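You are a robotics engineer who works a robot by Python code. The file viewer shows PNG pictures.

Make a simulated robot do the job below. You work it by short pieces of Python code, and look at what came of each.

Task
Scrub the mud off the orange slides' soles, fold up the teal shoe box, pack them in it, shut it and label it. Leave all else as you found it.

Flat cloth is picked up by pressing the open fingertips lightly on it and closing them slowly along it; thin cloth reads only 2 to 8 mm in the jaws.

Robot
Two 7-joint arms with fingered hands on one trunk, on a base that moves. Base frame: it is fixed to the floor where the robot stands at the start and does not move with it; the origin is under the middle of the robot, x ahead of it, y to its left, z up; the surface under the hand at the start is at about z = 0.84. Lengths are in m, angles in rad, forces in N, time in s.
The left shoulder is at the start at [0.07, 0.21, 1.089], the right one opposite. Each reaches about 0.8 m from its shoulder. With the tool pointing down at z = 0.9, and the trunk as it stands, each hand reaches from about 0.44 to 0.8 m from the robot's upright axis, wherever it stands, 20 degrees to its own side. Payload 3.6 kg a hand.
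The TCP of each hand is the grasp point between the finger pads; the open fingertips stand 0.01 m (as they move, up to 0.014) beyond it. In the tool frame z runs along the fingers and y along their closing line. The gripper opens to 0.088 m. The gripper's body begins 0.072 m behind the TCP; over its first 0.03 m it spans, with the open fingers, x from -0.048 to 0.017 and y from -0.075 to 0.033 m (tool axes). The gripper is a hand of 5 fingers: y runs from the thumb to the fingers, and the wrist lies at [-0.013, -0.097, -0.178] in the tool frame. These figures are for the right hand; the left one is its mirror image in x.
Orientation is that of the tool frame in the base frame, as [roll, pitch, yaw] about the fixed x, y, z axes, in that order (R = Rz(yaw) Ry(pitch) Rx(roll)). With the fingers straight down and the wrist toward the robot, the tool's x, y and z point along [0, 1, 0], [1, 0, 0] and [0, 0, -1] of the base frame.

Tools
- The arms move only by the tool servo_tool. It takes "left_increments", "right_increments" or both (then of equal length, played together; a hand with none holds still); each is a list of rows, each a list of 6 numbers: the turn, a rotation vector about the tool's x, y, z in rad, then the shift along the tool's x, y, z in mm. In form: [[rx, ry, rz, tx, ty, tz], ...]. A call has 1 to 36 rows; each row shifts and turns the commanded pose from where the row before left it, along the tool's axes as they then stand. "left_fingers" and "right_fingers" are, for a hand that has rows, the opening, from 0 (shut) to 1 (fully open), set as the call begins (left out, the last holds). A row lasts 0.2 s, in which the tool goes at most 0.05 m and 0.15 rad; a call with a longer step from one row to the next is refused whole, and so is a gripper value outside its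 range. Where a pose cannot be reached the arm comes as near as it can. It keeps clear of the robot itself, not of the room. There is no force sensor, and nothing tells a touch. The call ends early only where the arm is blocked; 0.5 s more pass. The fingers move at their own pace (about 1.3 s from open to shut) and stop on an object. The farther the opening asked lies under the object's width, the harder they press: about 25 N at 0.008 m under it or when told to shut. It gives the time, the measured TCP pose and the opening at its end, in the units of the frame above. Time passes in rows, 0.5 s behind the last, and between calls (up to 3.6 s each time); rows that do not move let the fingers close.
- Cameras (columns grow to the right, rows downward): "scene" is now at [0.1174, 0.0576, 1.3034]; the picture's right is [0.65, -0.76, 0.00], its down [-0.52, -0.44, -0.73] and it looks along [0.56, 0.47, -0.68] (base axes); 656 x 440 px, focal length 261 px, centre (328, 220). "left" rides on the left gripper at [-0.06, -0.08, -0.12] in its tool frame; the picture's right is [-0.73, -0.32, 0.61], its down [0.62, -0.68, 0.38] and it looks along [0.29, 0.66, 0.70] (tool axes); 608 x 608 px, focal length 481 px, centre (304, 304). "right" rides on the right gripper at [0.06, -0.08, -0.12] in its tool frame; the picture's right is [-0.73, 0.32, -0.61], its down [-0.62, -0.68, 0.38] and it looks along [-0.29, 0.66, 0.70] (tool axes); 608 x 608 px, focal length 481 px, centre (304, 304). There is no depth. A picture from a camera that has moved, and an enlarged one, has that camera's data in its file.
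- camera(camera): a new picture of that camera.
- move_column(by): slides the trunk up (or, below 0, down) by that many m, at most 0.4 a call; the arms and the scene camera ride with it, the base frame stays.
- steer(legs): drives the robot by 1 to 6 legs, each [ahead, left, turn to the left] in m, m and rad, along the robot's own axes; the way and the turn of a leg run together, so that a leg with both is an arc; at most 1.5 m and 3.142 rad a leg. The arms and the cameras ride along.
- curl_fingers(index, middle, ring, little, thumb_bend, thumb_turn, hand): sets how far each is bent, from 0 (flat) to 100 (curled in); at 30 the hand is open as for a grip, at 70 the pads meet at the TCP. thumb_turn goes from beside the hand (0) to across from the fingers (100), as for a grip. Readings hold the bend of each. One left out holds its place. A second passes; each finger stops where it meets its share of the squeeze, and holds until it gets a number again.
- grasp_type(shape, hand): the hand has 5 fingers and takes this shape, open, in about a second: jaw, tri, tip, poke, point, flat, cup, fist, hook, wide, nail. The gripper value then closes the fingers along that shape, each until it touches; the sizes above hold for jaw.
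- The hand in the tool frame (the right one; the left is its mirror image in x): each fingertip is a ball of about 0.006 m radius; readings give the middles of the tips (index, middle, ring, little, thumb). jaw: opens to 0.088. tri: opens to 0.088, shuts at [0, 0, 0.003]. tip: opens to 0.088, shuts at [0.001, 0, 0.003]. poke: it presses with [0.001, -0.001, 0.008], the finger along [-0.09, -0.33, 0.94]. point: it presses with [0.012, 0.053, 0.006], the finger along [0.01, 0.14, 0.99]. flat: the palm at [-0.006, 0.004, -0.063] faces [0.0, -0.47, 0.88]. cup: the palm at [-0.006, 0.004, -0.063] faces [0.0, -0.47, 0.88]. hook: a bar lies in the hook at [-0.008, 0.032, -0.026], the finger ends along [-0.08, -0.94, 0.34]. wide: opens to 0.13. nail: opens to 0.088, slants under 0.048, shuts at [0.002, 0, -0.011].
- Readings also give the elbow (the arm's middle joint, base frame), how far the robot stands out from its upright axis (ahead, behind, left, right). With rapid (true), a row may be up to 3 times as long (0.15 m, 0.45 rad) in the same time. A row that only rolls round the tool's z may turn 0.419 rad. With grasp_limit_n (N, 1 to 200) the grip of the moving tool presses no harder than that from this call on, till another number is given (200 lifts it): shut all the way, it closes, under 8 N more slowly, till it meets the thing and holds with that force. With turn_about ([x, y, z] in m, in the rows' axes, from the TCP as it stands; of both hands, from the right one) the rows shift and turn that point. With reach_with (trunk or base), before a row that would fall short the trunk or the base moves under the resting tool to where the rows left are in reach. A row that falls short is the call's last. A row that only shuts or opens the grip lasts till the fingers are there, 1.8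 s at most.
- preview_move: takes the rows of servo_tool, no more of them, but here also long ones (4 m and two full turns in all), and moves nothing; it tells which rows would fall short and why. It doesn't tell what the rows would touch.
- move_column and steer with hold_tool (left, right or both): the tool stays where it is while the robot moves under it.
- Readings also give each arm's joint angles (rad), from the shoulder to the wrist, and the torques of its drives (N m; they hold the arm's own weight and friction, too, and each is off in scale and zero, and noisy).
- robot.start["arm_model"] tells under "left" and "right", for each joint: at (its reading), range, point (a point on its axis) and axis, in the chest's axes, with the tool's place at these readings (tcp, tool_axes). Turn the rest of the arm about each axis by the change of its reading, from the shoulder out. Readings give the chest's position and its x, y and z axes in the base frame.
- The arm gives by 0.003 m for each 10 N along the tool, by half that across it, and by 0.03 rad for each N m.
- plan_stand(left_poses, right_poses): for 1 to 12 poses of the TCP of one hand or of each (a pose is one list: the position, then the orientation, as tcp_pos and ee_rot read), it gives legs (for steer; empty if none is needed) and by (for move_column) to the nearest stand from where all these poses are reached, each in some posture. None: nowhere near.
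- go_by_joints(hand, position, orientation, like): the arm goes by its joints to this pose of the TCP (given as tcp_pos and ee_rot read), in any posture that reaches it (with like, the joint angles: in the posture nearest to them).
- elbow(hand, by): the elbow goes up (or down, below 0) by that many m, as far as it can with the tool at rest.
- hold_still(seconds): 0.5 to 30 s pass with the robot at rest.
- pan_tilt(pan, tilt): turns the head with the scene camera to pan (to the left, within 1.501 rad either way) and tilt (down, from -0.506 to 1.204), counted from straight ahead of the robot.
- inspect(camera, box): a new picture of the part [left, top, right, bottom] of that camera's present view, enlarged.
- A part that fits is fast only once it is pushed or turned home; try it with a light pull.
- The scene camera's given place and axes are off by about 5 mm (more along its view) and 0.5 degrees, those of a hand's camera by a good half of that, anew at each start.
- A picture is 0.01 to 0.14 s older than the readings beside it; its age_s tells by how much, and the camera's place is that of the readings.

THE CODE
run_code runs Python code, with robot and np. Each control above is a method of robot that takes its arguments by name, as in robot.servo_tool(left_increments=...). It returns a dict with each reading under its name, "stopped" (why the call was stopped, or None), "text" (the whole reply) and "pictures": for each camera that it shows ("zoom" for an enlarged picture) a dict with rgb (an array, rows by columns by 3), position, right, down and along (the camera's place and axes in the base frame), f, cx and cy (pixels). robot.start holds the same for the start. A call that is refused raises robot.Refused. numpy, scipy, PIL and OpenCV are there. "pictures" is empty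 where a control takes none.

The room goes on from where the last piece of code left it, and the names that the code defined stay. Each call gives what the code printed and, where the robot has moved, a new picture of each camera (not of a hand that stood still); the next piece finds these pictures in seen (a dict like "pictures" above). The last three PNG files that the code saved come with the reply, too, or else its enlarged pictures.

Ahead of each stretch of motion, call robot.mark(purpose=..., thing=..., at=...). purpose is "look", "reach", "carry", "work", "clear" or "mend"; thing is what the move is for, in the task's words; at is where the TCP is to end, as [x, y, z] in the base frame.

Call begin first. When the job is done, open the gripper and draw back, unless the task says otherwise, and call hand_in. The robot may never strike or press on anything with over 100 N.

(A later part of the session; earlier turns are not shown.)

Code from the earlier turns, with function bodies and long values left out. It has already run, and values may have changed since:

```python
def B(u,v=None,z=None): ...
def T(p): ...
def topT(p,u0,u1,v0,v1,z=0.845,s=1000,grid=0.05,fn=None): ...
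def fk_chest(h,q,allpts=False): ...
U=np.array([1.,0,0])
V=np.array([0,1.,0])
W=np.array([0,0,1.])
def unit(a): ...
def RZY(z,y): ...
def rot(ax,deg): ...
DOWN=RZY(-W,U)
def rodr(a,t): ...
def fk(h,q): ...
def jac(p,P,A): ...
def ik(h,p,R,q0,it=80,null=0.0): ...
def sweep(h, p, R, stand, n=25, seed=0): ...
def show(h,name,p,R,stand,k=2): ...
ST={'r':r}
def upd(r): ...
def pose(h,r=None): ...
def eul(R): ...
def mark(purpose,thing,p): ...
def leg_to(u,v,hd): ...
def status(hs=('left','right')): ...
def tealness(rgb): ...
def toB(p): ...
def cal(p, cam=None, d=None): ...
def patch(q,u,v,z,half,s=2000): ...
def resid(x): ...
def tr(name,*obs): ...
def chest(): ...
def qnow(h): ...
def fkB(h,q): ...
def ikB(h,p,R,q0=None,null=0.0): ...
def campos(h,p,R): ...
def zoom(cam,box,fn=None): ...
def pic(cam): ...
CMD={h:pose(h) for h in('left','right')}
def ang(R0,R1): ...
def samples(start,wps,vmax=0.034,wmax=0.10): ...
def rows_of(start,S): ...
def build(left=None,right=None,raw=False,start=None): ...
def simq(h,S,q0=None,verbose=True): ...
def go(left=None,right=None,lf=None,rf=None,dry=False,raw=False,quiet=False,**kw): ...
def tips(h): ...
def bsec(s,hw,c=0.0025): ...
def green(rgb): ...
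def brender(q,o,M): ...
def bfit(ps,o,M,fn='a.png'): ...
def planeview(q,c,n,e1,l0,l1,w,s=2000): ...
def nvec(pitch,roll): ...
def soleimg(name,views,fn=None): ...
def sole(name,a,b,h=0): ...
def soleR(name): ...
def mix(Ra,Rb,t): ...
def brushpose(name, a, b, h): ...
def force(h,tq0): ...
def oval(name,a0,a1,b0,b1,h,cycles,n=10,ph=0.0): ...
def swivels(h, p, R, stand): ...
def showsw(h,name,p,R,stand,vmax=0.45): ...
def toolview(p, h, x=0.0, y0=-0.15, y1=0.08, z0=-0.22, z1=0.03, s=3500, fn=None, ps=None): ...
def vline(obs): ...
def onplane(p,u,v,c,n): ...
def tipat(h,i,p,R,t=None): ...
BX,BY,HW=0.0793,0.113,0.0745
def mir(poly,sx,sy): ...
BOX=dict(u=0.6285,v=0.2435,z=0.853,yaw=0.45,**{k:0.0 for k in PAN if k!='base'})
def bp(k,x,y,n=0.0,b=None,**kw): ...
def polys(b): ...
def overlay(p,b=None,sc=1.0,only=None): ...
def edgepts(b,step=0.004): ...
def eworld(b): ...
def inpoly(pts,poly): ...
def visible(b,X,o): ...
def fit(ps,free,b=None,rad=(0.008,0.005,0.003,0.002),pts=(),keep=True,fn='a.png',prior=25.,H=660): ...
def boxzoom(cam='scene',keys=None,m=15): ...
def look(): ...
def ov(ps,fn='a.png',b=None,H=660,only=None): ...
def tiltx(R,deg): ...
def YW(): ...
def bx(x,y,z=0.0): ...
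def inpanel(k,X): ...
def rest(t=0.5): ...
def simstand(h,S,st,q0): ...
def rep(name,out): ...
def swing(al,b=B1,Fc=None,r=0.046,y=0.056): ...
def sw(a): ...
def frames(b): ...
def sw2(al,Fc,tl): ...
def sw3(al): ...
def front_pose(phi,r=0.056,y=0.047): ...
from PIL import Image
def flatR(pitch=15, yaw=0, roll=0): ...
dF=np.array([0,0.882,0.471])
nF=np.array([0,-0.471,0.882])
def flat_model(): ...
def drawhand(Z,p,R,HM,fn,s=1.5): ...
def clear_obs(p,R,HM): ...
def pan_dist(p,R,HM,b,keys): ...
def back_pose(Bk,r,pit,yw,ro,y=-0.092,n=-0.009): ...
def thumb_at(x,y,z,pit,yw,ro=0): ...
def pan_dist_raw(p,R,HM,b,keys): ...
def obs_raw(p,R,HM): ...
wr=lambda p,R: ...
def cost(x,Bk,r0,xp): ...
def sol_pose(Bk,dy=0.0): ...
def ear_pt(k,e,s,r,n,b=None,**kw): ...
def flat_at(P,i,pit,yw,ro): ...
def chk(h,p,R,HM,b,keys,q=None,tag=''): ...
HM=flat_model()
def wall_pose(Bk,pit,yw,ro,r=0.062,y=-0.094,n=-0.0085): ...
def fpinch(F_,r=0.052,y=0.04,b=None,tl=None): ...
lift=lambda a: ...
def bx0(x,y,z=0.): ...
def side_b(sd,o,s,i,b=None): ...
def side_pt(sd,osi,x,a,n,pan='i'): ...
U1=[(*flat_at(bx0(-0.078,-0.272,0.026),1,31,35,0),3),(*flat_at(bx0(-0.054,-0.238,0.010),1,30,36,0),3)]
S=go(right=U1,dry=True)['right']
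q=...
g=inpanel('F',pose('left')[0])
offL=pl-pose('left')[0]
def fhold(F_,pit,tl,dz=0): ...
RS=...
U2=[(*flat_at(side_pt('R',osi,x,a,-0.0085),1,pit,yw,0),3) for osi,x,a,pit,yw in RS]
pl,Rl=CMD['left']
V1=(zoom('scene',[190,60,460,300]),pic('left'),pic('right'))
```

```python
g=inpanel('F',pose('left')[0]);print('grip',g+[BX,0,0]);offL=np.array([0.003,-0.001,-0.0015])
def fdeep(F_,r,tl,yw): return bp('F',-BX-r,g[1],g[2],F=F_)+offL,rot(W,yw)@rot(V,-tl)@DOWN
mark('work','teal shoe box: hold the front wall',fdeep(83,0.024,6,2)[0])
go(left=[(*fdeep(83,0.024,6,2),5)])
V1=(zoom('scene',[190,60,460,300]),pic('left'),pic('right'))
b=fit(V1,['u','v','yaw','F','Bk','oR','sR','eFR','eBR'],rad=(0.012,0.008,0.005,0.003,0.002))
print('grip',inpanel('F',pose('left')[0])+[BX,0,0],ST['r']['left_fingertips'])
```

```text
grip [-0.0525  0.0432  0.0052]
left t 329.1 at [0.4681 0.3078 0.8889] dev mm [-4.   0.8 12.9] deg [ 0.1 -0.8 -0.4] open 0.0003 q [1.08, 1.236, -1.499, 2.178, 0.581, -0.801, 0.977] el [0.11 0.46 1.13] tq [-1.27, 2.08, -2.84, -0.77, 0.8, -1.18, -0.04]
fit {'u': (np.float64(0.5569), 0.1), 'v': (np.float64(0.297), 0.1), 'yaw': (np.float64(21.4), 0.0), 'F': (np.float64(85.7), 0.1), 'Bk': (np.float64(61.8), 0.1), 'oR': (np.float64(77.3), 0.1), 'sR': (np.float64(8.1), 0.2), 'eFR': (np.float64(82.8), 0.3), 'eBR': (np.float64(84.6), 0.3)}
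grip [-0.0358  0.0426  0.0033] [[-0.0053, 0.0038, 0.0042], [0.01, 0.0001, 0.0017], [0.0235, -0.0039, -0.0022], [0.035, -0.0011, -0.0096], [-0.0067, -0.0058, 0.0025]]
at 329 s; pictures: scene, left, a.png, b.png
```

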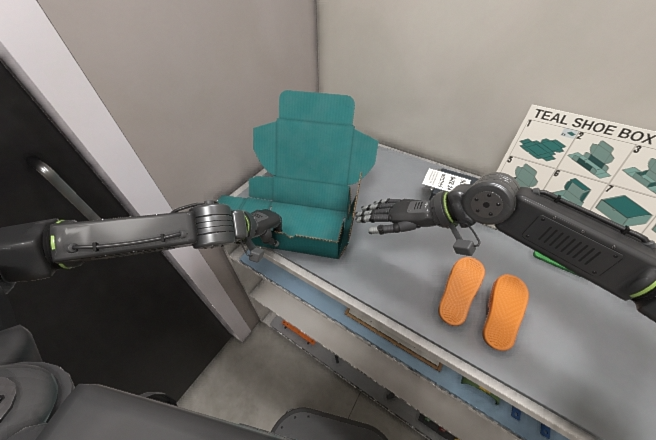

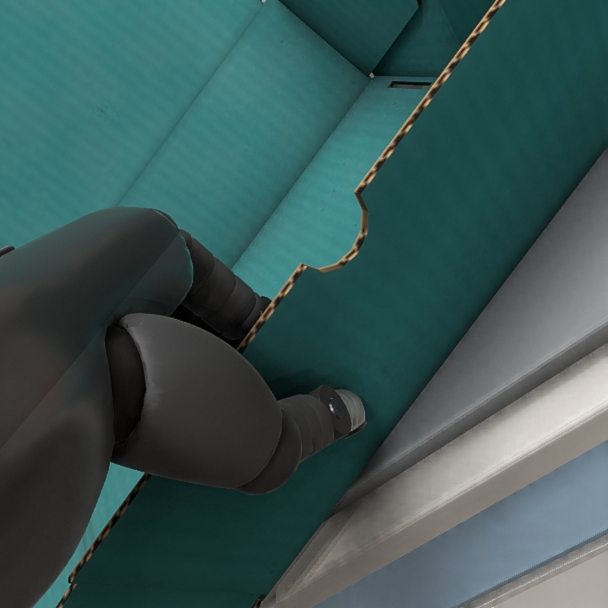

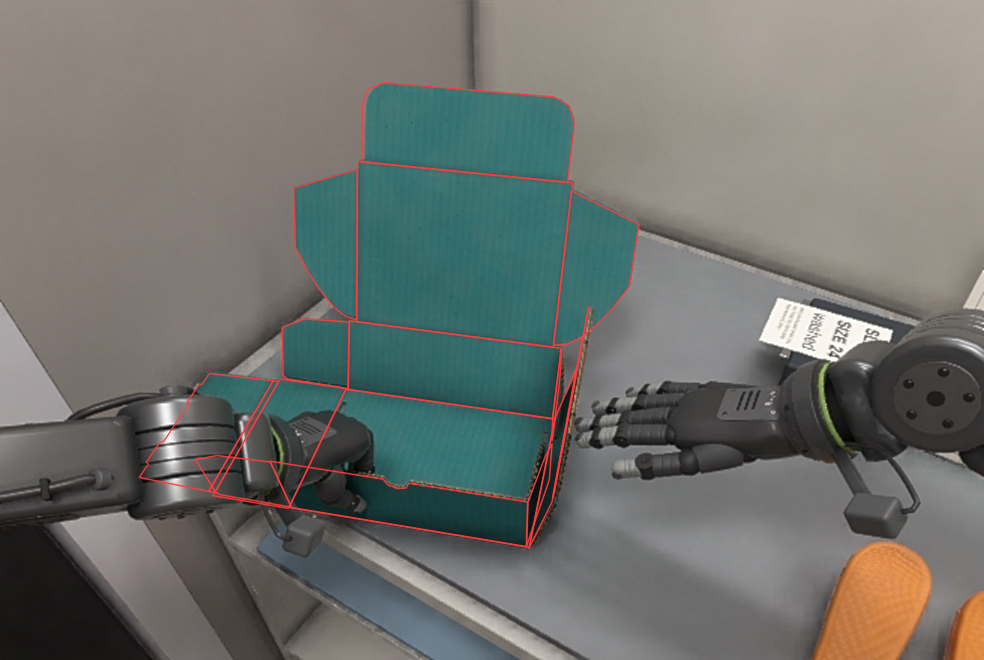

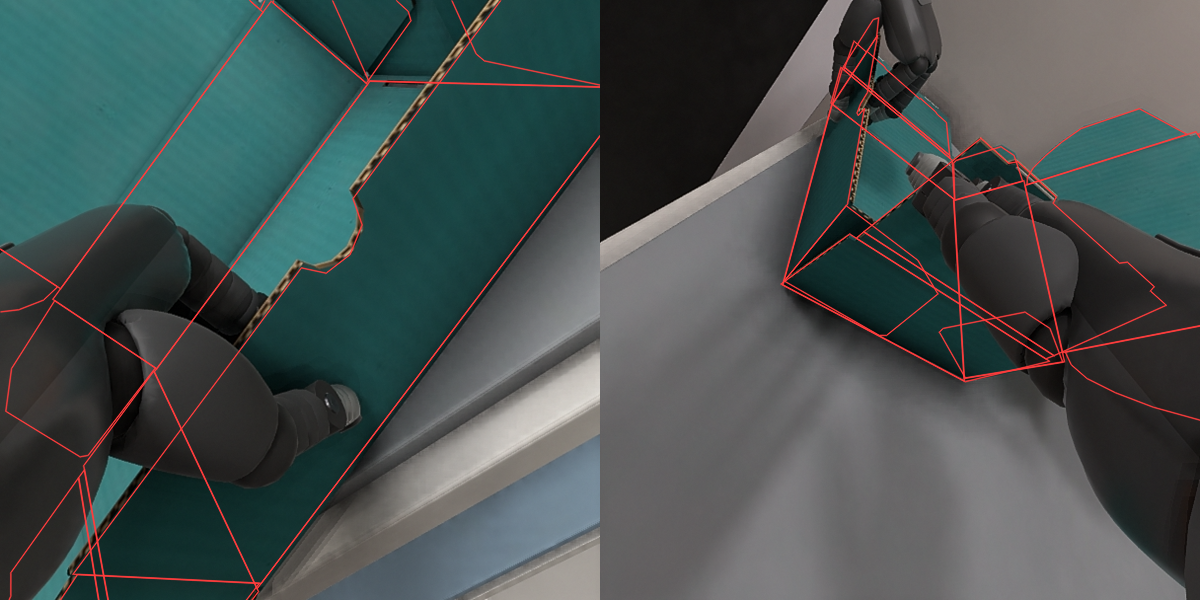

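```python
pl,Rl=CMD['left']
go(left=[(pl+YW()@[0.005,0,0.004],rot(W,2)@rot(V,-3)@DOWN,2)])
def jawR(sd,tilt,yw=0):
    if sd=='R': return YW()@rot(W,-yw)@rot(U,tilt)@rot(W,90)@DOWN
    return YW()@rot(W,yw)@rot(U,-tilt)@rot(W,-90)@DOWN
def jt(val,sd='R'):
    sx=1 if sd=='R' else -1
    return np.array([-0.002*sx,0.006+0.043*val,0.003]),np.array([0,-0.007-0.043*val,0.002])
def roll_pose(sd,o,psi,val,tilt,a=0.057,x=0.0,n=-0.0085):
    R=jawR(sd,tilt);f,t=jt(val,sd);p=side_pt(sd,(o,psi/2,psi/2),x,a,n)-R@f
    th=bp('o'+sd,0,0,0,b=side_b(sd,o,0,0));Rk,tk=frames(side_b(sd,o,0,0))['o'+sd];L=(p+R@t-tk)@Rk
    return p,R,(round(abs(L[1])-0.113,4),round(L[2],4))
q=None
for a in [(70,8,0.7,25),(88,14,0.7,32),(91,45,0.7,36),(90,70,0.7,36),(90,90,0.7,26),(90,115,0.65,12),(90,135,0.53,2),(90,160,0.33,0),(90,180,0.1,0)]:
    p,R,th=roll_pose('R',*a);q,e,J=ikB('right',p,R,qnow('right') if q is None else q)
    print(a,'thumb r,n',th,np.round(inpanel('base',p),3),round(e,4),np.round(q,2),np.round(J[3],2),'wrist',np.round(wr(p,R),3))
```

```text
left t 330.1 at [0.4722 0.3085 0.8894] dev mm [-4.6 -0.3  9.4] deg [-0.  -0.5 -0.3] open 0.0003 q [1.119, 1.206, -1.501, 2.145, 0.688, -0.848, 0.915] el [0.12 0.46 1.13] tq [2.55, 2.46, 1.16, -2.03, -0.04, -0.7, 0.0]
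(70, 8, 0.7, 25) thumb r,n (np.float64(0.1339), np.float64(-0.0731)) [-0.002 -0.195  0.118] 0.0001 [ 1.14  0.51 -1.15  1.29  2.09 -1.05 -1.14] [ 0.53 -0.27  1.08] wrist [ 0.698 -0.032  1.092]
(88, 14, 0.7, 32) thumb r,n (np.float64(0.1033), np.float64(-0.0576)) [-0.002 -0.144  0.123] 0.0 [ 1.09  0.4  -1.11  1.25  2.13 -0.97 -1.19] [ 0.52 -0.24  1.06] wrist [0.684 0.003 1.075]
(91, 45, 0.7, 36) thumb r,n (np.float64(0.0843), np.float64(-0.0224)) [-0.002 -0.105  0.108] 0.0 [ 1.04  0.31 -1.09  1.17  2.15 -0.93 -1.26] [ 0.51 -0.21  1.05] wrist [0.672 0.033 1.048]
(90, 70, 0.7, 36) thumb r,n (np.float64(0.0658), np.float64(-0.0056)) [-0.002 -0.09   0.089] 0.0 [ 1.02  0.25 -1.1   1.11  2.14 -0.92 -1.31] [ 0.51 -0.2   1.04] wrist [0.667 0.047 1.029]
(90, 90, 0.7, 26) thumb r,n (np.float64(0.0572), np.float64(-0.0048)) [-0.002 -0.085  0.075] 0.0001 [ 1.11  0.23 -1.23  1.11  2.03 -0.9  -1.16] [ 0.51 -0.19  1.06] wrist [0.659 0.068 1.046]
(90, 115, 0.65, 12) thumb r,n (np.float64(0.0491), np.float64(-0.0071)) [-0.002 -0.086  0.058] 0.0 [ 1.23  0.18 -1.39  1.07  1.9  -0.93 -0.97] [ 0.52 -0.17  1.09] wrist [0.647 0.098 1.065]
(90, 135, 0.53, 2) thumb r,n (np.float64(0.0425), np.float64(-0.0065)) [-0.002 -0.09   0.046] 0.0001 [ 1.3   0.12 -1.49  1.02  1.82 -0.98 -0.87] [ 0.52 -0.14  1.11] wrist [0.638 0.121 1.073]
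(90, 160, 0.33, 0) thumb r,n (np.float64(0.0269), np.float64(-0.0078)) [-0.002 -0.1    0.029] 0.0 [ 1.29  0.12 -1.51  1.01  1.81 -0.98 -0.88] [ 0.52 -0.15  1.1 ] wrist [0.639 0.118 1.06 ]
(90, 180, 0.1, 0) thumb r,n (np.float64(0.0195), np.float64(-0.0069)) [-0.002 -0.109  0.021] 0.0001 [ 1.28  0.14 -1.51  1.02  1.81 -0.98 -0.89] [ 0.52 -0.15  1.1 ] wrist [0.642 0.11  1.052]
at 330 s; pictures: scene, left
```

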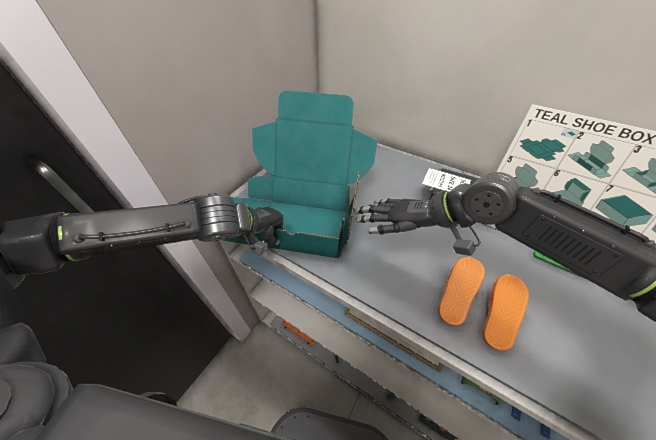

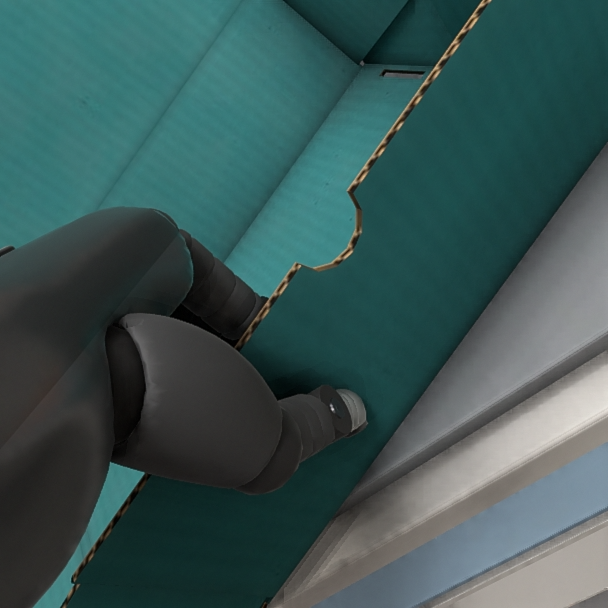

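```python
r=upd(robot.grasp_type(shape='jaw',hand='right'))
print(np.round([inpanel('base',t) for t in tips('right')],3))
Wr=[(*roll_pose('R',78,8,0.78,22,a=0.052)[:2],3),(*roll_pose('R',89,16,0.75,31,a=0.055)[:2],2),(*roll_pose('R',91,45,0.75,35)[:2],3)]
mark('work','teal shoe box: right side wall',Wr[-1][0])
go(right=Wr,rf=0.75)
V1=(zoom('scene',[190,60,460,300]),pic('left'),pic('right'))
b=fit(V1,['u','v','yaw','F','Bk','oR','sR','iR','eFR','eBR'],b=dict(BOX,oR=92,sR=20,iR=20,F=89,eFR=90,eBR=92),rad=(0.02,0.012,0.008,0.005,0.003,0.002))
```

```text
[[-0.066 -0.173  0.107]
 [-0.052 -0.175  0.107]
 [-0.037 -0.177  0.112]
 [-0.026 -0.188  0.128]
 [-0.093 -0.264  0.092]]
Traceback (most recent call last):
  File "code132", line 5, in <module>
    go(right=Wr,rf=0.75)
    ~~^^^^^^^^^^^^^^^^^^
  File "code22", line 40, in go
    if not dry and not kw.get('rapid'): assert mt<=50 and mr<=0.15,(h,mt,mr)
                                               ^^^^^^^^^^^^^^^^^^^
AssertionError: ('right', np.float64(36.267822591096675), np.float64(0.1503255193211154))
at 331 s; pictures: scene, right
```

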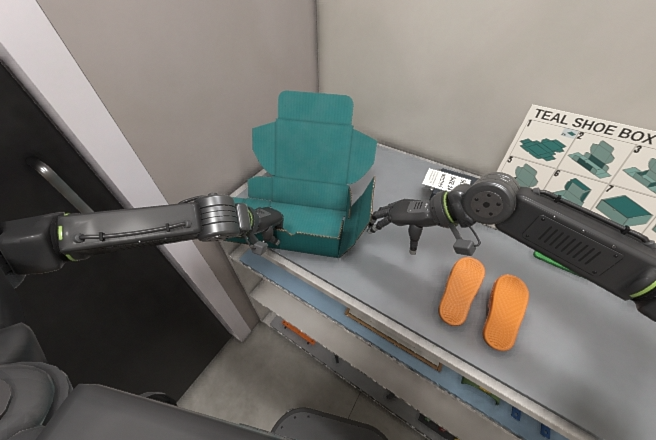

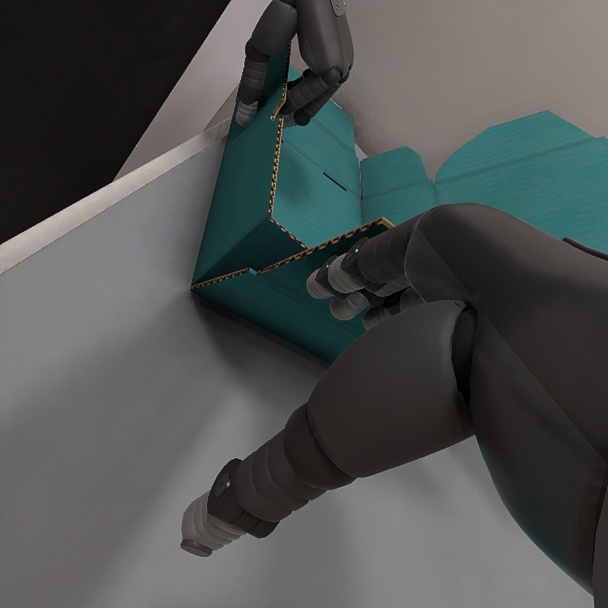

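```python
Wr=[(*roll_pose('R',76,8,0.78,22,a=0.052,x=-0.01)[:2],4),(*roll_pose('R',89,16,0.75,31,a=0.055)[:2],3),(*roll_pose('R',91,45,0.75,35)[:2],3)]
go(right=Wr,rf=0.75)
V1=(zoom('scene',[190,60,460,300]),pic('left'),pic('right'))
b=fit(V1,['u','v','yaw','F','Bk','oR','sR','iR','eFR','eBR'],b=dict(BOX,oR=92,sR=20,iR=20,F=89,eFR=90,eBR=92),rad=(0.02,0.012,0.008,0.005,0.003,0.002))
```

```text
right t 333.8 at [0.5928 0.1981 0.9606] dev mm [-1.4  1.6  0.2] deg [ 0.4 -0.   0.4] open 0.0651 q [1.028, 0.305, -1.058, 1.185, 2.098, -0.953, -1.243] el [ 0.51 -0.21  1.05] tq [13.17, -2.13, 3.62, 3.63, 0.65, 0.05, 0.05]
fit {'u': (np.float64(0.5557), 0.1), 'v': (np.float64(0.2985), 0.1), 'yaw': (np.float64(23.1), 0.0), 'F': (np.float64(93.1), 0.2), 'Bk': (np.float64(59.2), 0.1), 'oR': (np.float64(91.2), 0.1), 'sR': (np.float64(-81.3), 1.5), 'iR': (np.float64(123.0), 1.3), 'eFR': (np.float64(86.6), 0.2), 'eBR': (np.float64(85.9), 0.2)}
at 334 s; pictures: scene, right, a.png, b.png
```

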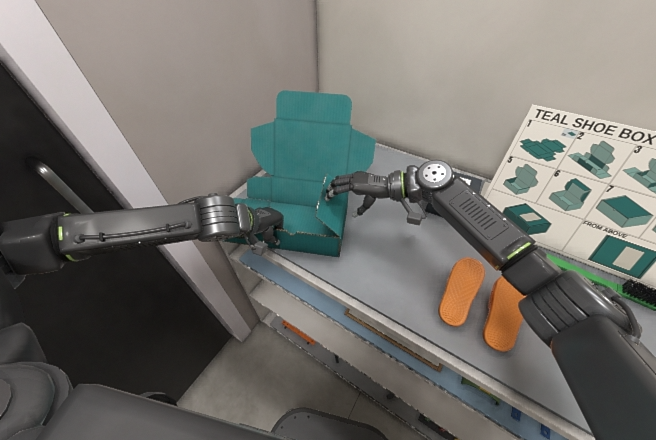

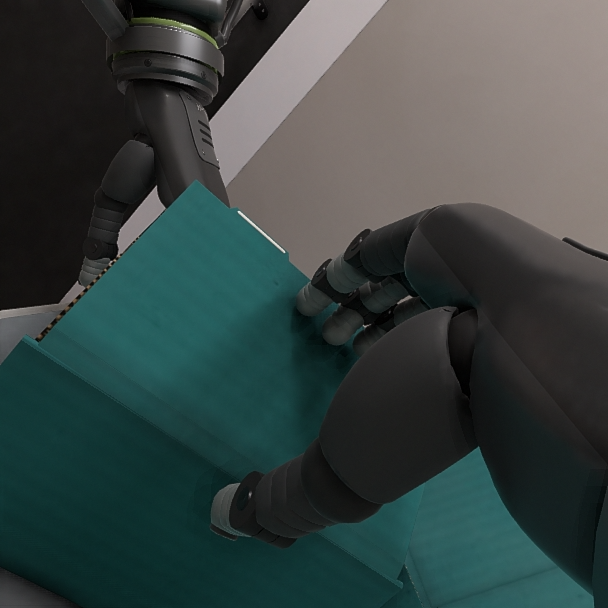

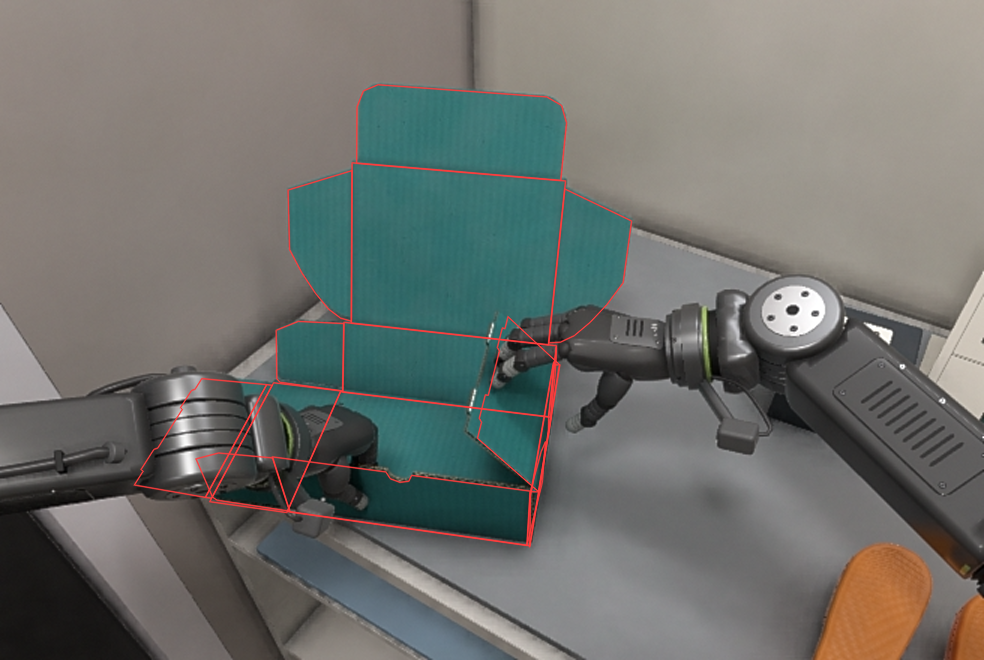

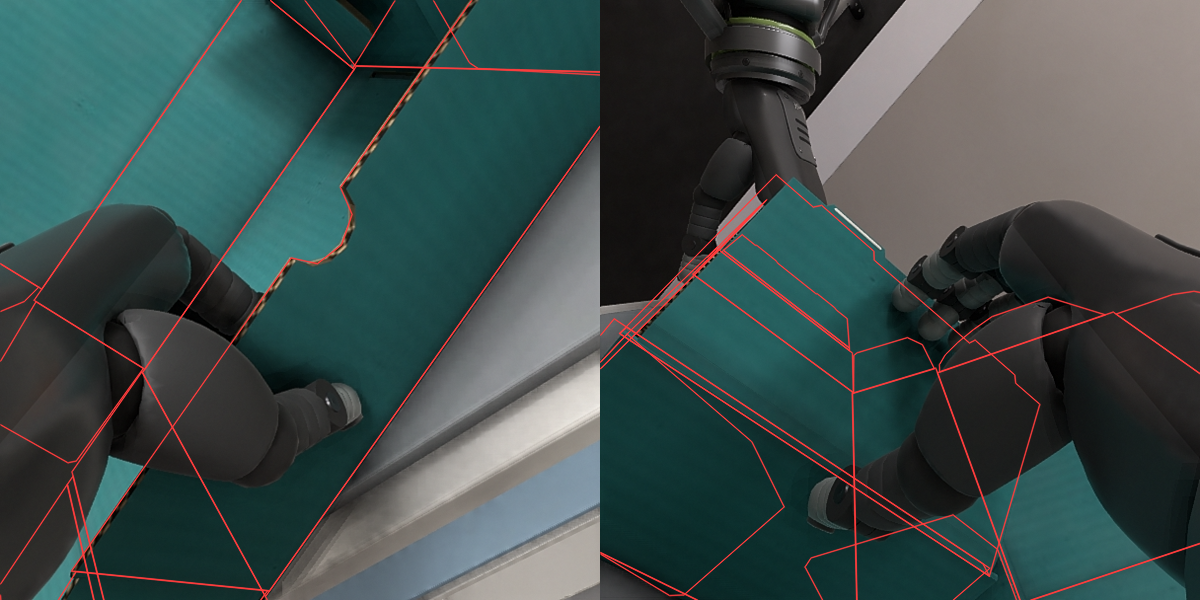

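```python
_frames0=frames
def frames(b):
    for sd in 'RL':
        if b.get('p'+sd) is not None: b=dict(b,**{'s'+sd:b['p'+sd]/2,'i'+sd:b['p'+sd]/2})
    return _frames0(b)
def side_b(sd,o,s,i,b=None): return dict(b or BOX,**{'o'+sd:o,'s'+sd:s,'i'+sd:i,'p'+sd:None})
b=fit(V1,['u','v','yaw','F','Bk','oR','pR'],b=dict(BOX,oR=92,pR=45,F=90),rad=(0.012,0.008,0.005,0.003,0.002),fn=None)
Wr=[(*roll_pose('R',90,62,0.75,36)[:2],2),(*roll_pose('R',90,76,0.75,33)[:2],2)]
print(roll_pose('R',90,76,0.75,33)[2])
go(right=Wr)
V1=(zoom('scene',[190,60,460,300]),pic('left'),pic('right'))
b=fit(V1,['u','v','yaw','F','Bk','oR','pR','eBR'],b=dict(BOX,pR=72,eBR=98),rad=(0.012,0.008,0.005,0.003,0.002))
print(ST['r']['right_fingertips'])
```

```text
fit {'u': (np.float64(0.5559), 0.1), 'v': (np.float64(0.2985), 0.1), 'yaw': (np.float64(23.2), 0.0), 'F': (np.float64(93.1), 0.2), 'Bk': (np.float64(59.1), 0.2), 'oR': (np.float64(86.7), 0.1), 'pR': (np.float64(48.7), 0.3)}
(np.float64(0.0611), np.float64(-0.0085))
right t 335.4 at [0.5884 0.2164 0.9397] dev mm [-0.9  1.1  2.6] deg [1.1 0.1 0.3] open 0.0651 q [1.028, 0.22, -1.068, 1.066, 2.08, -0.984, -1.304] el [ 0.51 -0.19  1.04] tq [12.96, -3.26, 1.78, 2.87, 0.05, 0.22, 0.07]
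fit {'u': (np.float64(0.5561), 0.1), 'v': (np.float64(0.2993), 0.1), 'yaw': (np.float64(23.3), 0.0), 'F': (np.float64(93.0), 0.2), 'Bk': (np.float64(60.3), 0.2), 'oR': (np.float64(86.3), 0.1), 'pR': (np.float64(76.7), 0.2), 'eBR': (np.float64(118.0), 20.0)}
[[0.0057, 0.0391, 0.0034], [-0.0092, 0.0386, 0.003], [-0.0228, 0.0404, 0.0002], [-0.0363, 0.0392, -0.0123], [-0.0004, -0.0402, 0.003]]
at 335 s; pictures: scene, right, a.png, b.png
```

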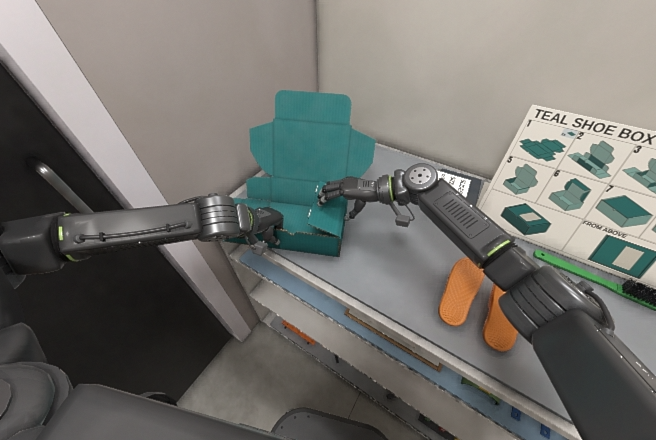

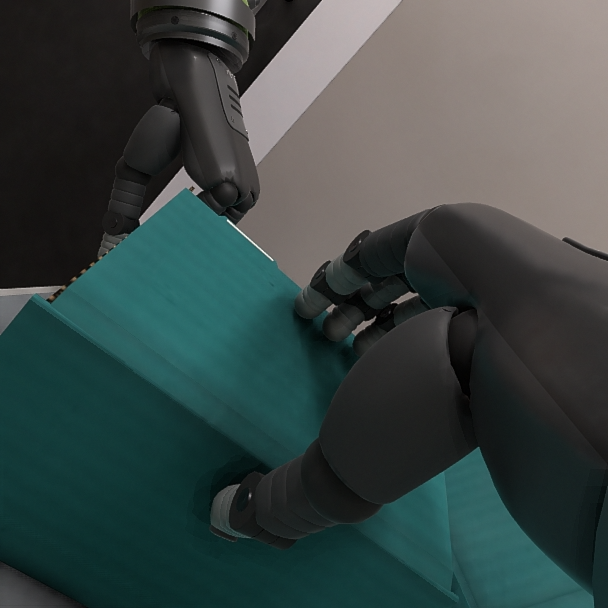

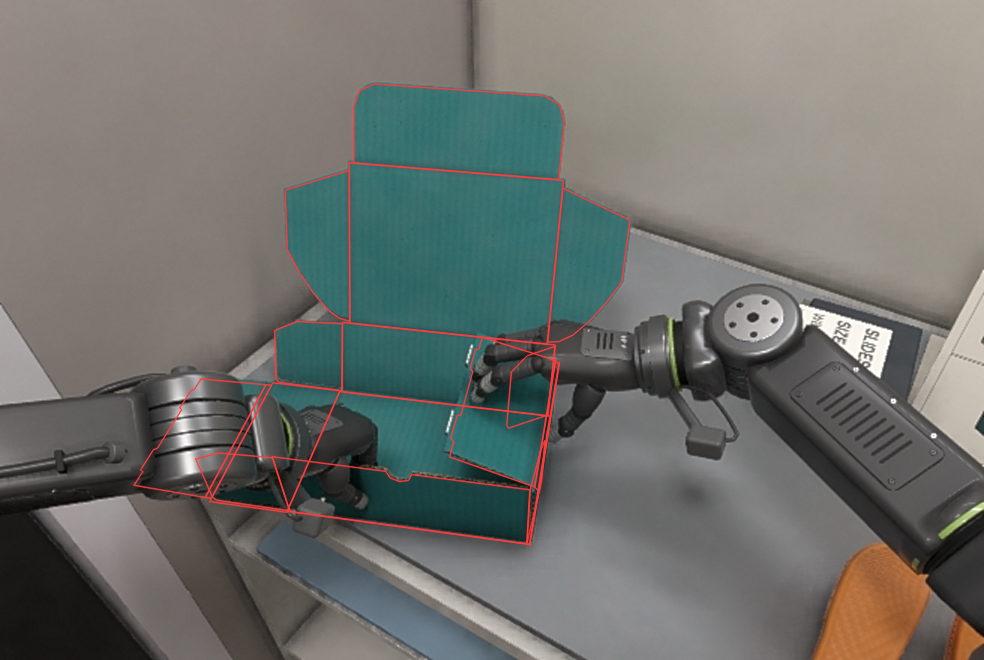

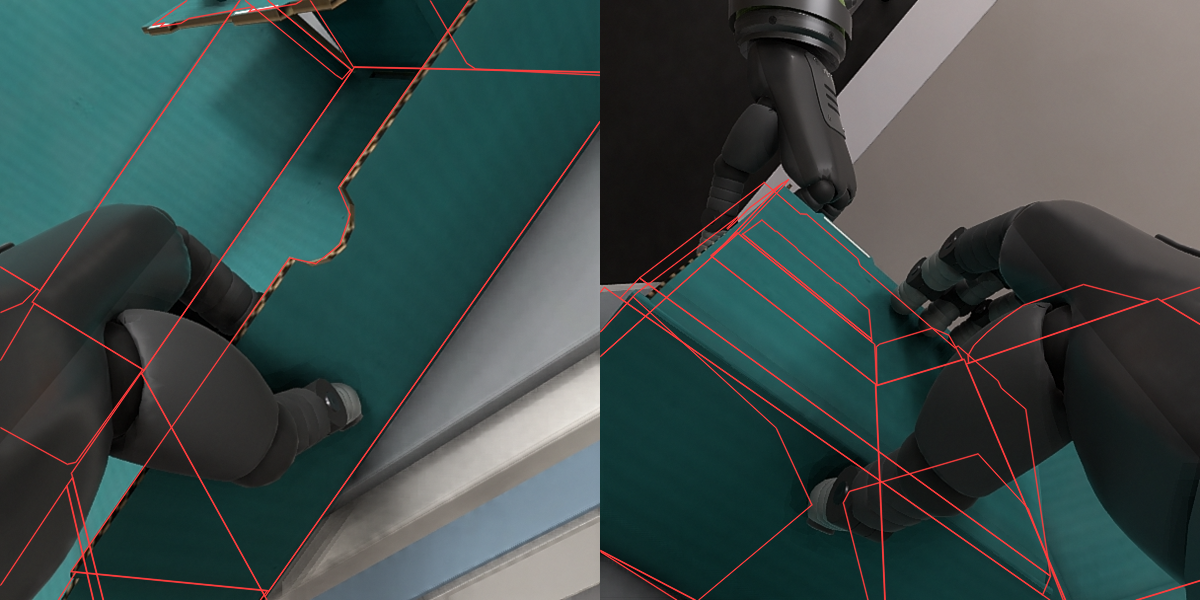

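```python
Z1=zoom('left',[140,0,500,200]);Z2=zoom('scene',[295,160,385,265])
Image.fromarray(Z1['rgb']).save('a.png');Image.fromarray(Z2['rgb']).save('b.png')
print(np.round([inpanel('iR',t) for t in tips('right')],4),np.round(inpanel('oR',tips('right')[4]),4))
```

```text
[[-0.0091 -0.2592 -0.0068]
 [ 0.0058 -0.2587 -0.0071]
 [ 0.0194 -0.2596 -0.0104]
 [ 0.0328 -0.2548 -0.0221]
 [-0.0026 -0.1833  0.0161]] [-0.0026 -0.1751 -0.0035]
at 335 s; pictures: a.png, b.png
```

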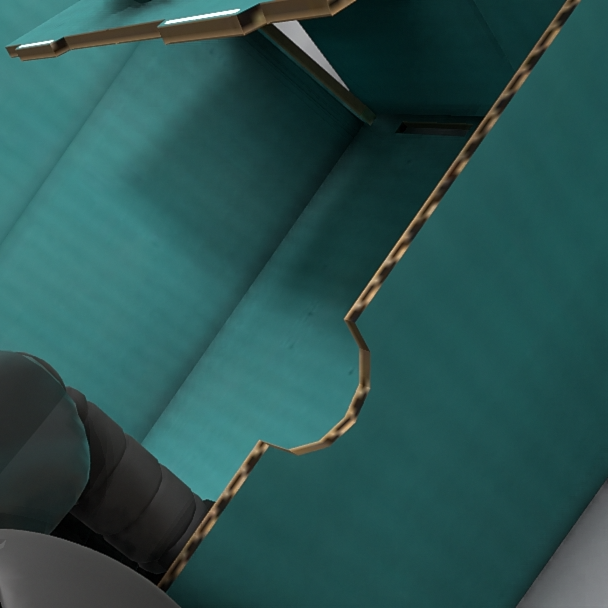

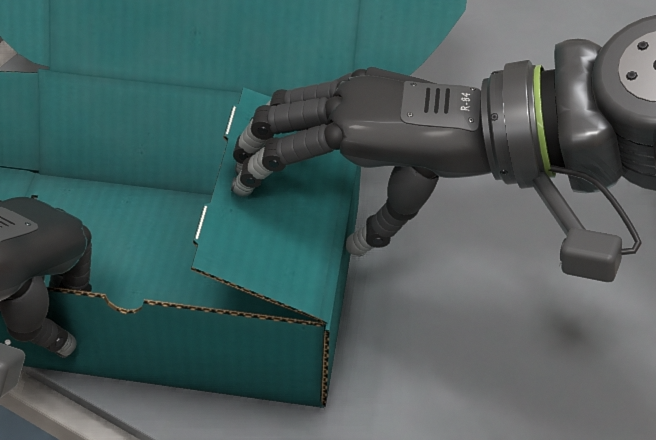

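```python
BOX.update(F=90,eBR=120)
def lR(alpha,yw): return YW()@rot(W,yw)@rot(V,-alpha)@DOWN
def jaw_model(val,h='left'):
    sx=-1 if h=='left' else 1;S=[];yt=0.006+0.043*val
    for x,dz,dy in[(0.005,0,0),(-0.009,0,0),(-0.023,-0.003,0),(-0.036,-0.014,0.002)]:
        tip=np.array([x,yt+dy,0.003+dz]);pip=np.array([x,0.029+0.024*val,-0.022-0.008*val+dz*0.5]);mcp=np.array([x*0.95,0.02,-0.053])
        dip=(tip+pip)/2+np.array([0,0.002+0.002*val,0.003])
        S+=[(*tip,0.0065),(*dip,0.0072),(*pip,0.008),(*((pip+mcp)/2),0.0085),(*mcp,0.011)]
    for x in(-0.03,-0.012,0.004):
        for s in (0.02,0.04,0.06): S.append((*(np.array([x,0.018,-0.055])-dF*s-nF*0.003),0.014))
    tt_=np.array([0,-yt-0.001,0.002]);m=np.array([0.002,-0.024-0.014*val,-0.042]);a=np.array([0.003,-0.028,-0.072])
    S+=[(*tt_,0.007),(*(tt_*0.66+m*0.34+[0,-0.003,0]),0.008),(*(tt_*0.33+m*0.67+[0,-0.002,0]),0.009),(*m,0.013),(*((m+a)/2),0.016),(*a,0.014)]
    S+=[(-0.013,-0.052,-0.112,0.028),(-0.013,-0.097,-0.178,0.042),(0.064,-0.088,-0.128,0.018)]
    S=np.array(S);S[:,0]*=sx;return S
Z=zoom('scene',[295,140,435,235]);drawhand(Z,*pose('right'),jaw_model(0.75,'right'),'a.png')
pl,Rl=CMD['left']
def epin(Bk,e,al,yw,s=0.056,r=0.045,dz=0): return ear_pt('eBL',e,s,r,0,Bk=Bk)+[0,0,dz],lR(al,yw)
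LW=[(pose('left')[0]+[0.002,0,0.055],Rl,3),(bx(0.01,0.105,0.105),mix(Rl,lR(22,0),0.6),4),(bx(0.103,0.166,0.085),lR(22,0),4),(bx(0.106,0.1665,0.058),lR(22,0),2),(*epin(60,0,22,0),2)]
S=go(left=LW,dry=True)['left'];JM=jaw_model(0.45)
for p,R in S: print({k:v for k,v in clear_obs(p,R,JM).items() if v<0.04},{k:v for k,v in pan_dist(p,R,JM,BOX,['F','eFL','eBL','Bk','lid','dL']).items() if v[0]<0.012})
q=None;JM0=jaw_model(0.0)
for a in[(60,0,22,0),(72,15,24,8),(83,35,25,22),(92,55,22,36)]:
    p,R=epin(*a);q=chk('left',p,R,JM0,dict(BOX,Bk=a[0],eBL=a[1]),['F','eFL','eBL','Bk','lid','dL','iR'],q,a);print('  cam',np.round(inpanel('base',p+R@JM0[-1,:3]),3))
```

```text
left 15 rows, max 36.1 0.099
 sim left err 0.0001 margin 0.32 q [ 1.04  1.05 -1.37  1.51  0.36 -0.55  1.18] elbow v 0.45..0.46 zmin 1.11
every row is in reach
{'mat': 0.037} {'F': (0.007, 29)}
{} {'F': (0.008, 29)}
{} {}
{} {'F': (0.011, 29)}
{} {}
{} {}
{} {}
{} {}
{} {}
{} {'dL': (0.009, 1)}
{'lwall': 0.037} {'dL': (-0.001, 1)}
{'lwall': 0.035} {'dL': (-0.001, 2)}
{'lwall': 0.035} {'eBL': (0.009, 0), 'dL': (0.002, 2)}
{'mat': 0.029, 'lwall': 0.036} {'eBL': (0.008, 29), 'dL': (0.009, 2)}
{'mat': 0.022, 'lwall': 0.037} {'eBL': (0.007, 29)}
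(60, 0, 22, 0) 0.0002 [ 1.05  1.05 -1.37  1.51  0.36 -0.55  1.19] el [0.16 0.45 1.11] {'mat': 0.029} {'eBL': (-0.005, 29), 'dL': (0.019, 3)}
  cam [-0.028  0.103  0.125]
(72, 15, 24, 8) 0.0 [ 0.95  1.08 -1.29  1.67  0.18 -0.77  1.38] el [0.14 0.45 1.1 ] {} {'eBL': (-0.004, 29)}
  cam [-0.043  0.083  0.128]
(83, 35, 25, 22) 0.0 [ 0.9   1.04 -1.25  1.8   0.08 -1.15  1.56] el [0.15 0.44 1.09] {} {'eBL': (-0.003, 29)}
  cam [-0.047  0.047  0.127]
(92, 55, 22, 36) 0.0001 [ 1.52  0.91 -2.04  1.82  0.35 -1.39  2.03] el [0.21 0.44 1.17] {} {'eBL': (-0.003, 0)}
  cam [-0.035  0.015  0.129]
at 335 s; pictures: scene, a.png
```

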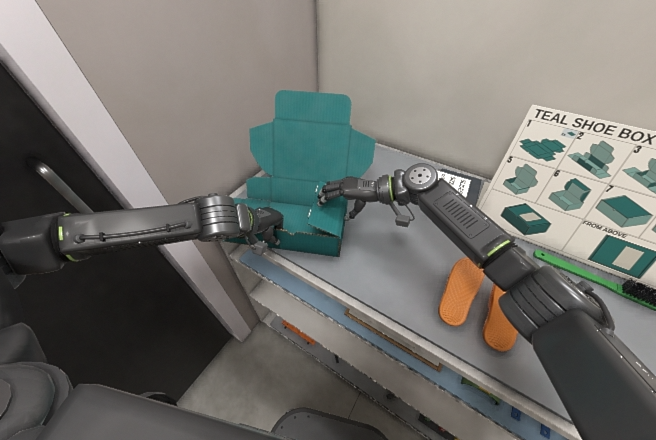

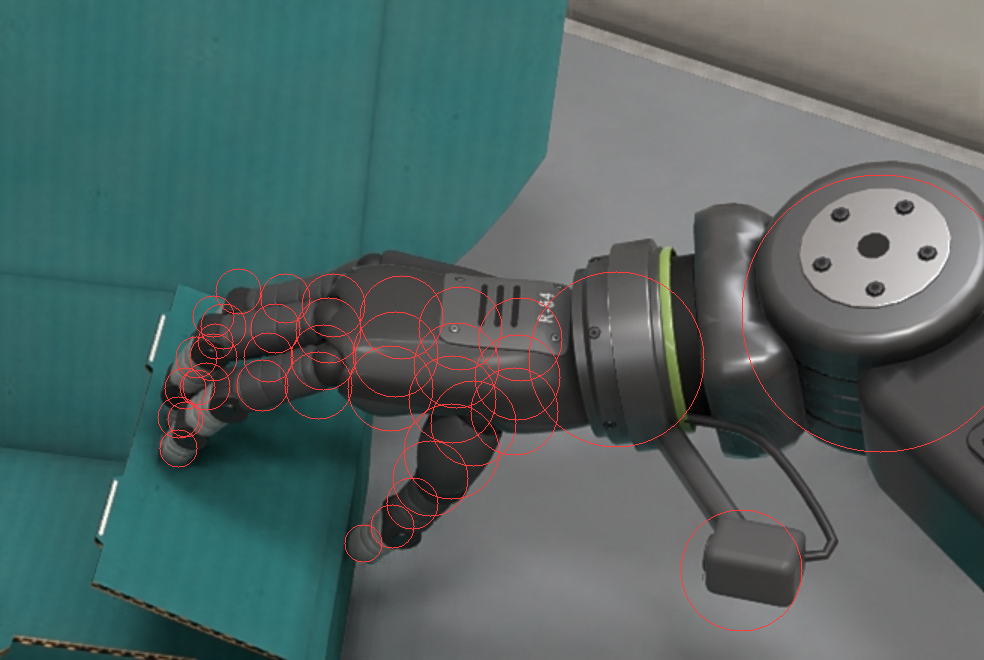

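```python
LW=[(pose('left')[0]+[0.002,0,0.055],Rl,3),(bx(0.01,0.105,0.103),mix(Rl,lR(22,0),0.6),4),(bx(0.097,0.168,0.076),lR(23,0),4),(bx(0.107,0.168,0.056),lR(23,0),2),(*epin(60,0,23,0,s=0.057),2)]
mark('reach','teal shoe box: left back ear',LW[-1][0])
pr,Rr=CMD['right']
go(right=[(pr+YW()@[0,-0.001,-0.002],None,1)],quiet=True)
go(left=LW,lf=0.45)
V1=(zoom('scene',[190,60,460,300]),pic('left'),pic('right'))
b=fit(V1,['u','v','yaw','F','Bk','oR','pR','eBL'],b=dict(BOX,F=85),rad=(0.012,0.008,0.005,0.003,0.002))
print(np.round([inpanel('eBL',t)-[BX,0.1105,0] for t in tips('left')],3),pose('right')[0]-CMD['right'][0])
```

```text
left t 340.3 at [0.5783 0.495  0.8939] dev mm [-5.   1.6  1.9] deg [ 0.1 -0.5  0.1] open 0.0403 q [1.031, 1.084, -1.367, 1.56, 0.288, -0.555, 1.251] el [0.15 0.45 1.11] tq [7.97, 4.49, 6.08, 1.4, -0.26, 0.25, 0.02]
fit {'u': (np.float64(0.5574), 0.1), 'v': (np.float64(0.3035), 0.1), 'yaw': (np.float64(24.3), 0.0), 'F': (np.float64(88.0), 0.1), 'Bk': (np.float64(60.8), 0.2), 'oR': (np.float64(86.7), 0.1), 'pR': (np.float64(76.5), 0.3), 'eBL': (np.float64(-0.3), 0.6)}
[[ 0.063  0.05  -0.015]
 [ 0.064  0.065 -0.014]
 [ 0.066  0.078 -0.012]
 [ 0.073  0.09  -0.005]
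 [ 0.023  0.054  0.018]] [-0.0004  0.0036  0.001 ]
at 340 s; pictures: scene, right, left, a.png, b.png
```

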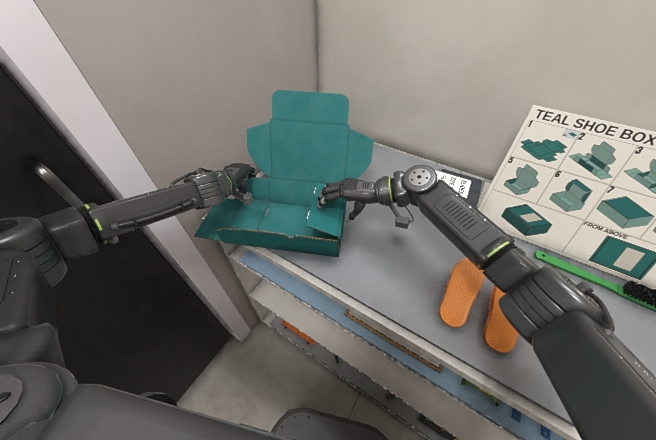

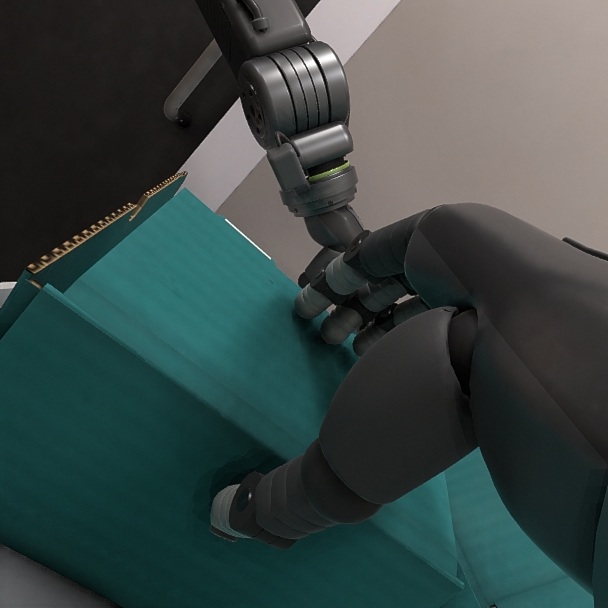

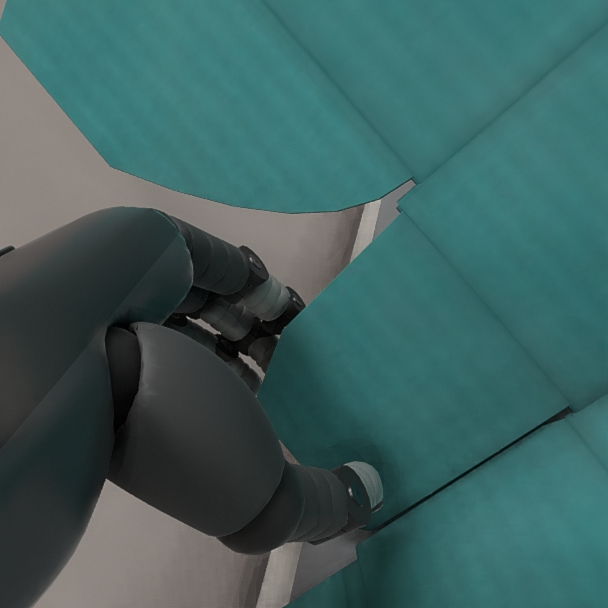

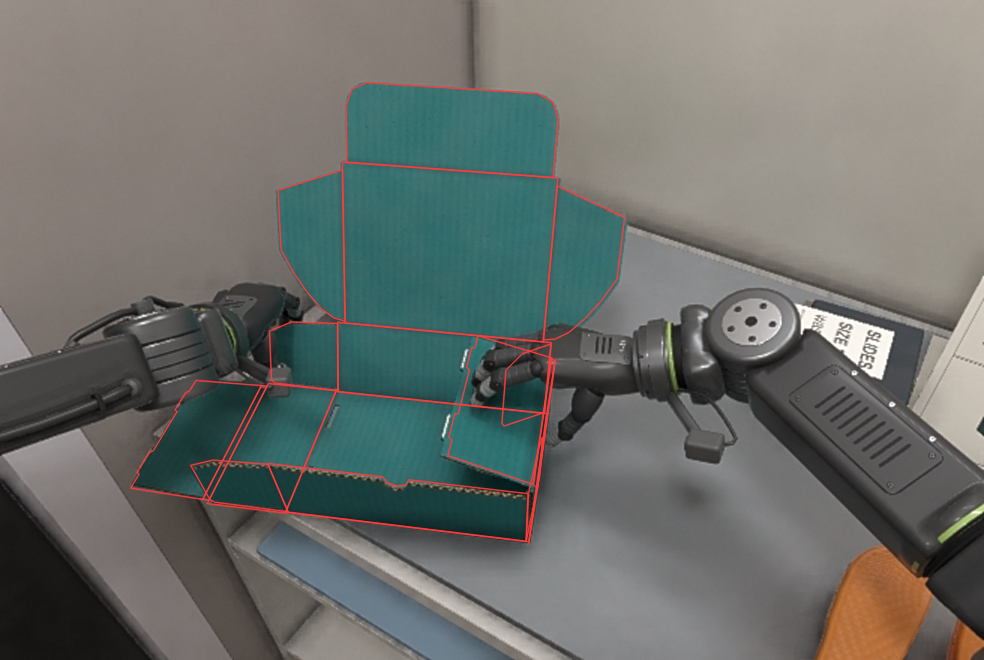

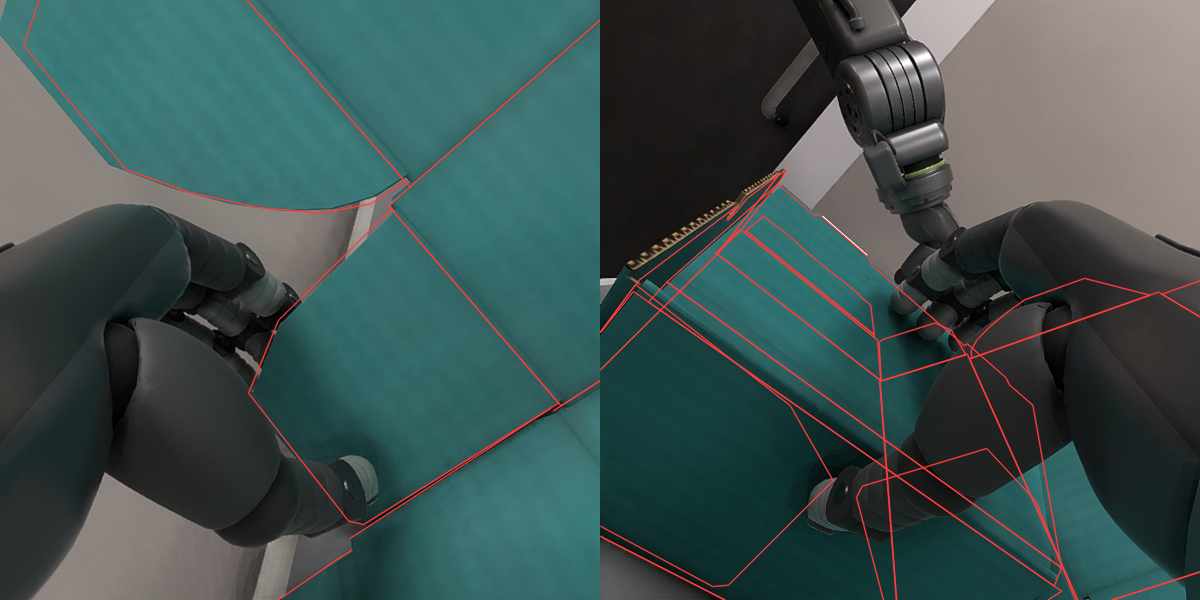

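```python
offL=np.array([0.0045,-0.0015,-0.0015])
def EP(Bk,e,al,yw,dz=0,n=2): 
    p,R=epin(Bk,e,al,yw,s=0.053,r=0.043,dz=dz);return (p+offL,R,n)
LW=[EP(62,2,23,0,0,3),EP(72,12,26,4,-0.001),EP(83,28,28,14,-0.002),EP(92,42,28,24,-0.003,3)]
go(left=LW,dry=True)
mark('work','teal shoe box: back wall',LW[-1][0])
go(left=LW,lf=0.0)
V1=(zoom('scene',[190,60,460,300]),pic('left'),pic('right'))
b=fit(V1,['u','v','yaw','F','Bk','lid','oR','pR','eBL'],b=dict(BOX,F=82,Bk=88,eBL=42,eBR=90),rad=(0.02,0.012,0.008,0.005,0.003,0.002))
print(np.round([inpanel('eBL',t)-[BX,0.1105,0] for t in tips('left')],3),pose('right')[0]-CMD['right'][0])
```

```text
left 10 rows, max 11.7 0.093
 sim left err 0.0002 margin 0.17 q [ 0.85  1.01 -1.25  1.82 -0.04 -1.24  1.65] elbow v 0.44..0.45 zmin 1.07
every row is in reach
left t 342.9 at [0.5337 0.4583 0.8933] dev mm [-5.   2.2  3.1] deg [-0.1 -0.4 -0.2] open 0.0065 q [0.867, 1.035, -1.278, 1.862, -0.038, -1.251, 1.663] el [0.15 0.44 1.07] tq [6.79, 3.91, 4.72, 2.5, -0.32, 0.35, 0.04]
fit {'u': (np.float64(0.5546), 0.1), 'v': (np.float64(0.3002), 0.1), 'yaw': (np.float64(27.8), 0.0), 'F': (np.float64(87.1), 0.1), 'Bk': (np.float64(90.6), 0.3), 'lid': (np.float64(0.2), 0.4), 'oR': (np.float64(89.3), 0.1), 'pR': (np.float64(74.8), 0.3), 'eBL': (np.float64(33.7), 0.6)}
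[[ 0.043  0.039 -0.01 ]
 [ 0.041  0.049 -0.01 ]
 [ 0.043  0.067 -0.013]
 [ 0.053  0.08  -0.013]
 [ 0.04   0.044 -0.   ]] [-0.0006  0.0038  0.0008]
at 343 s; pictures: scene, left, a.png, b.png
```

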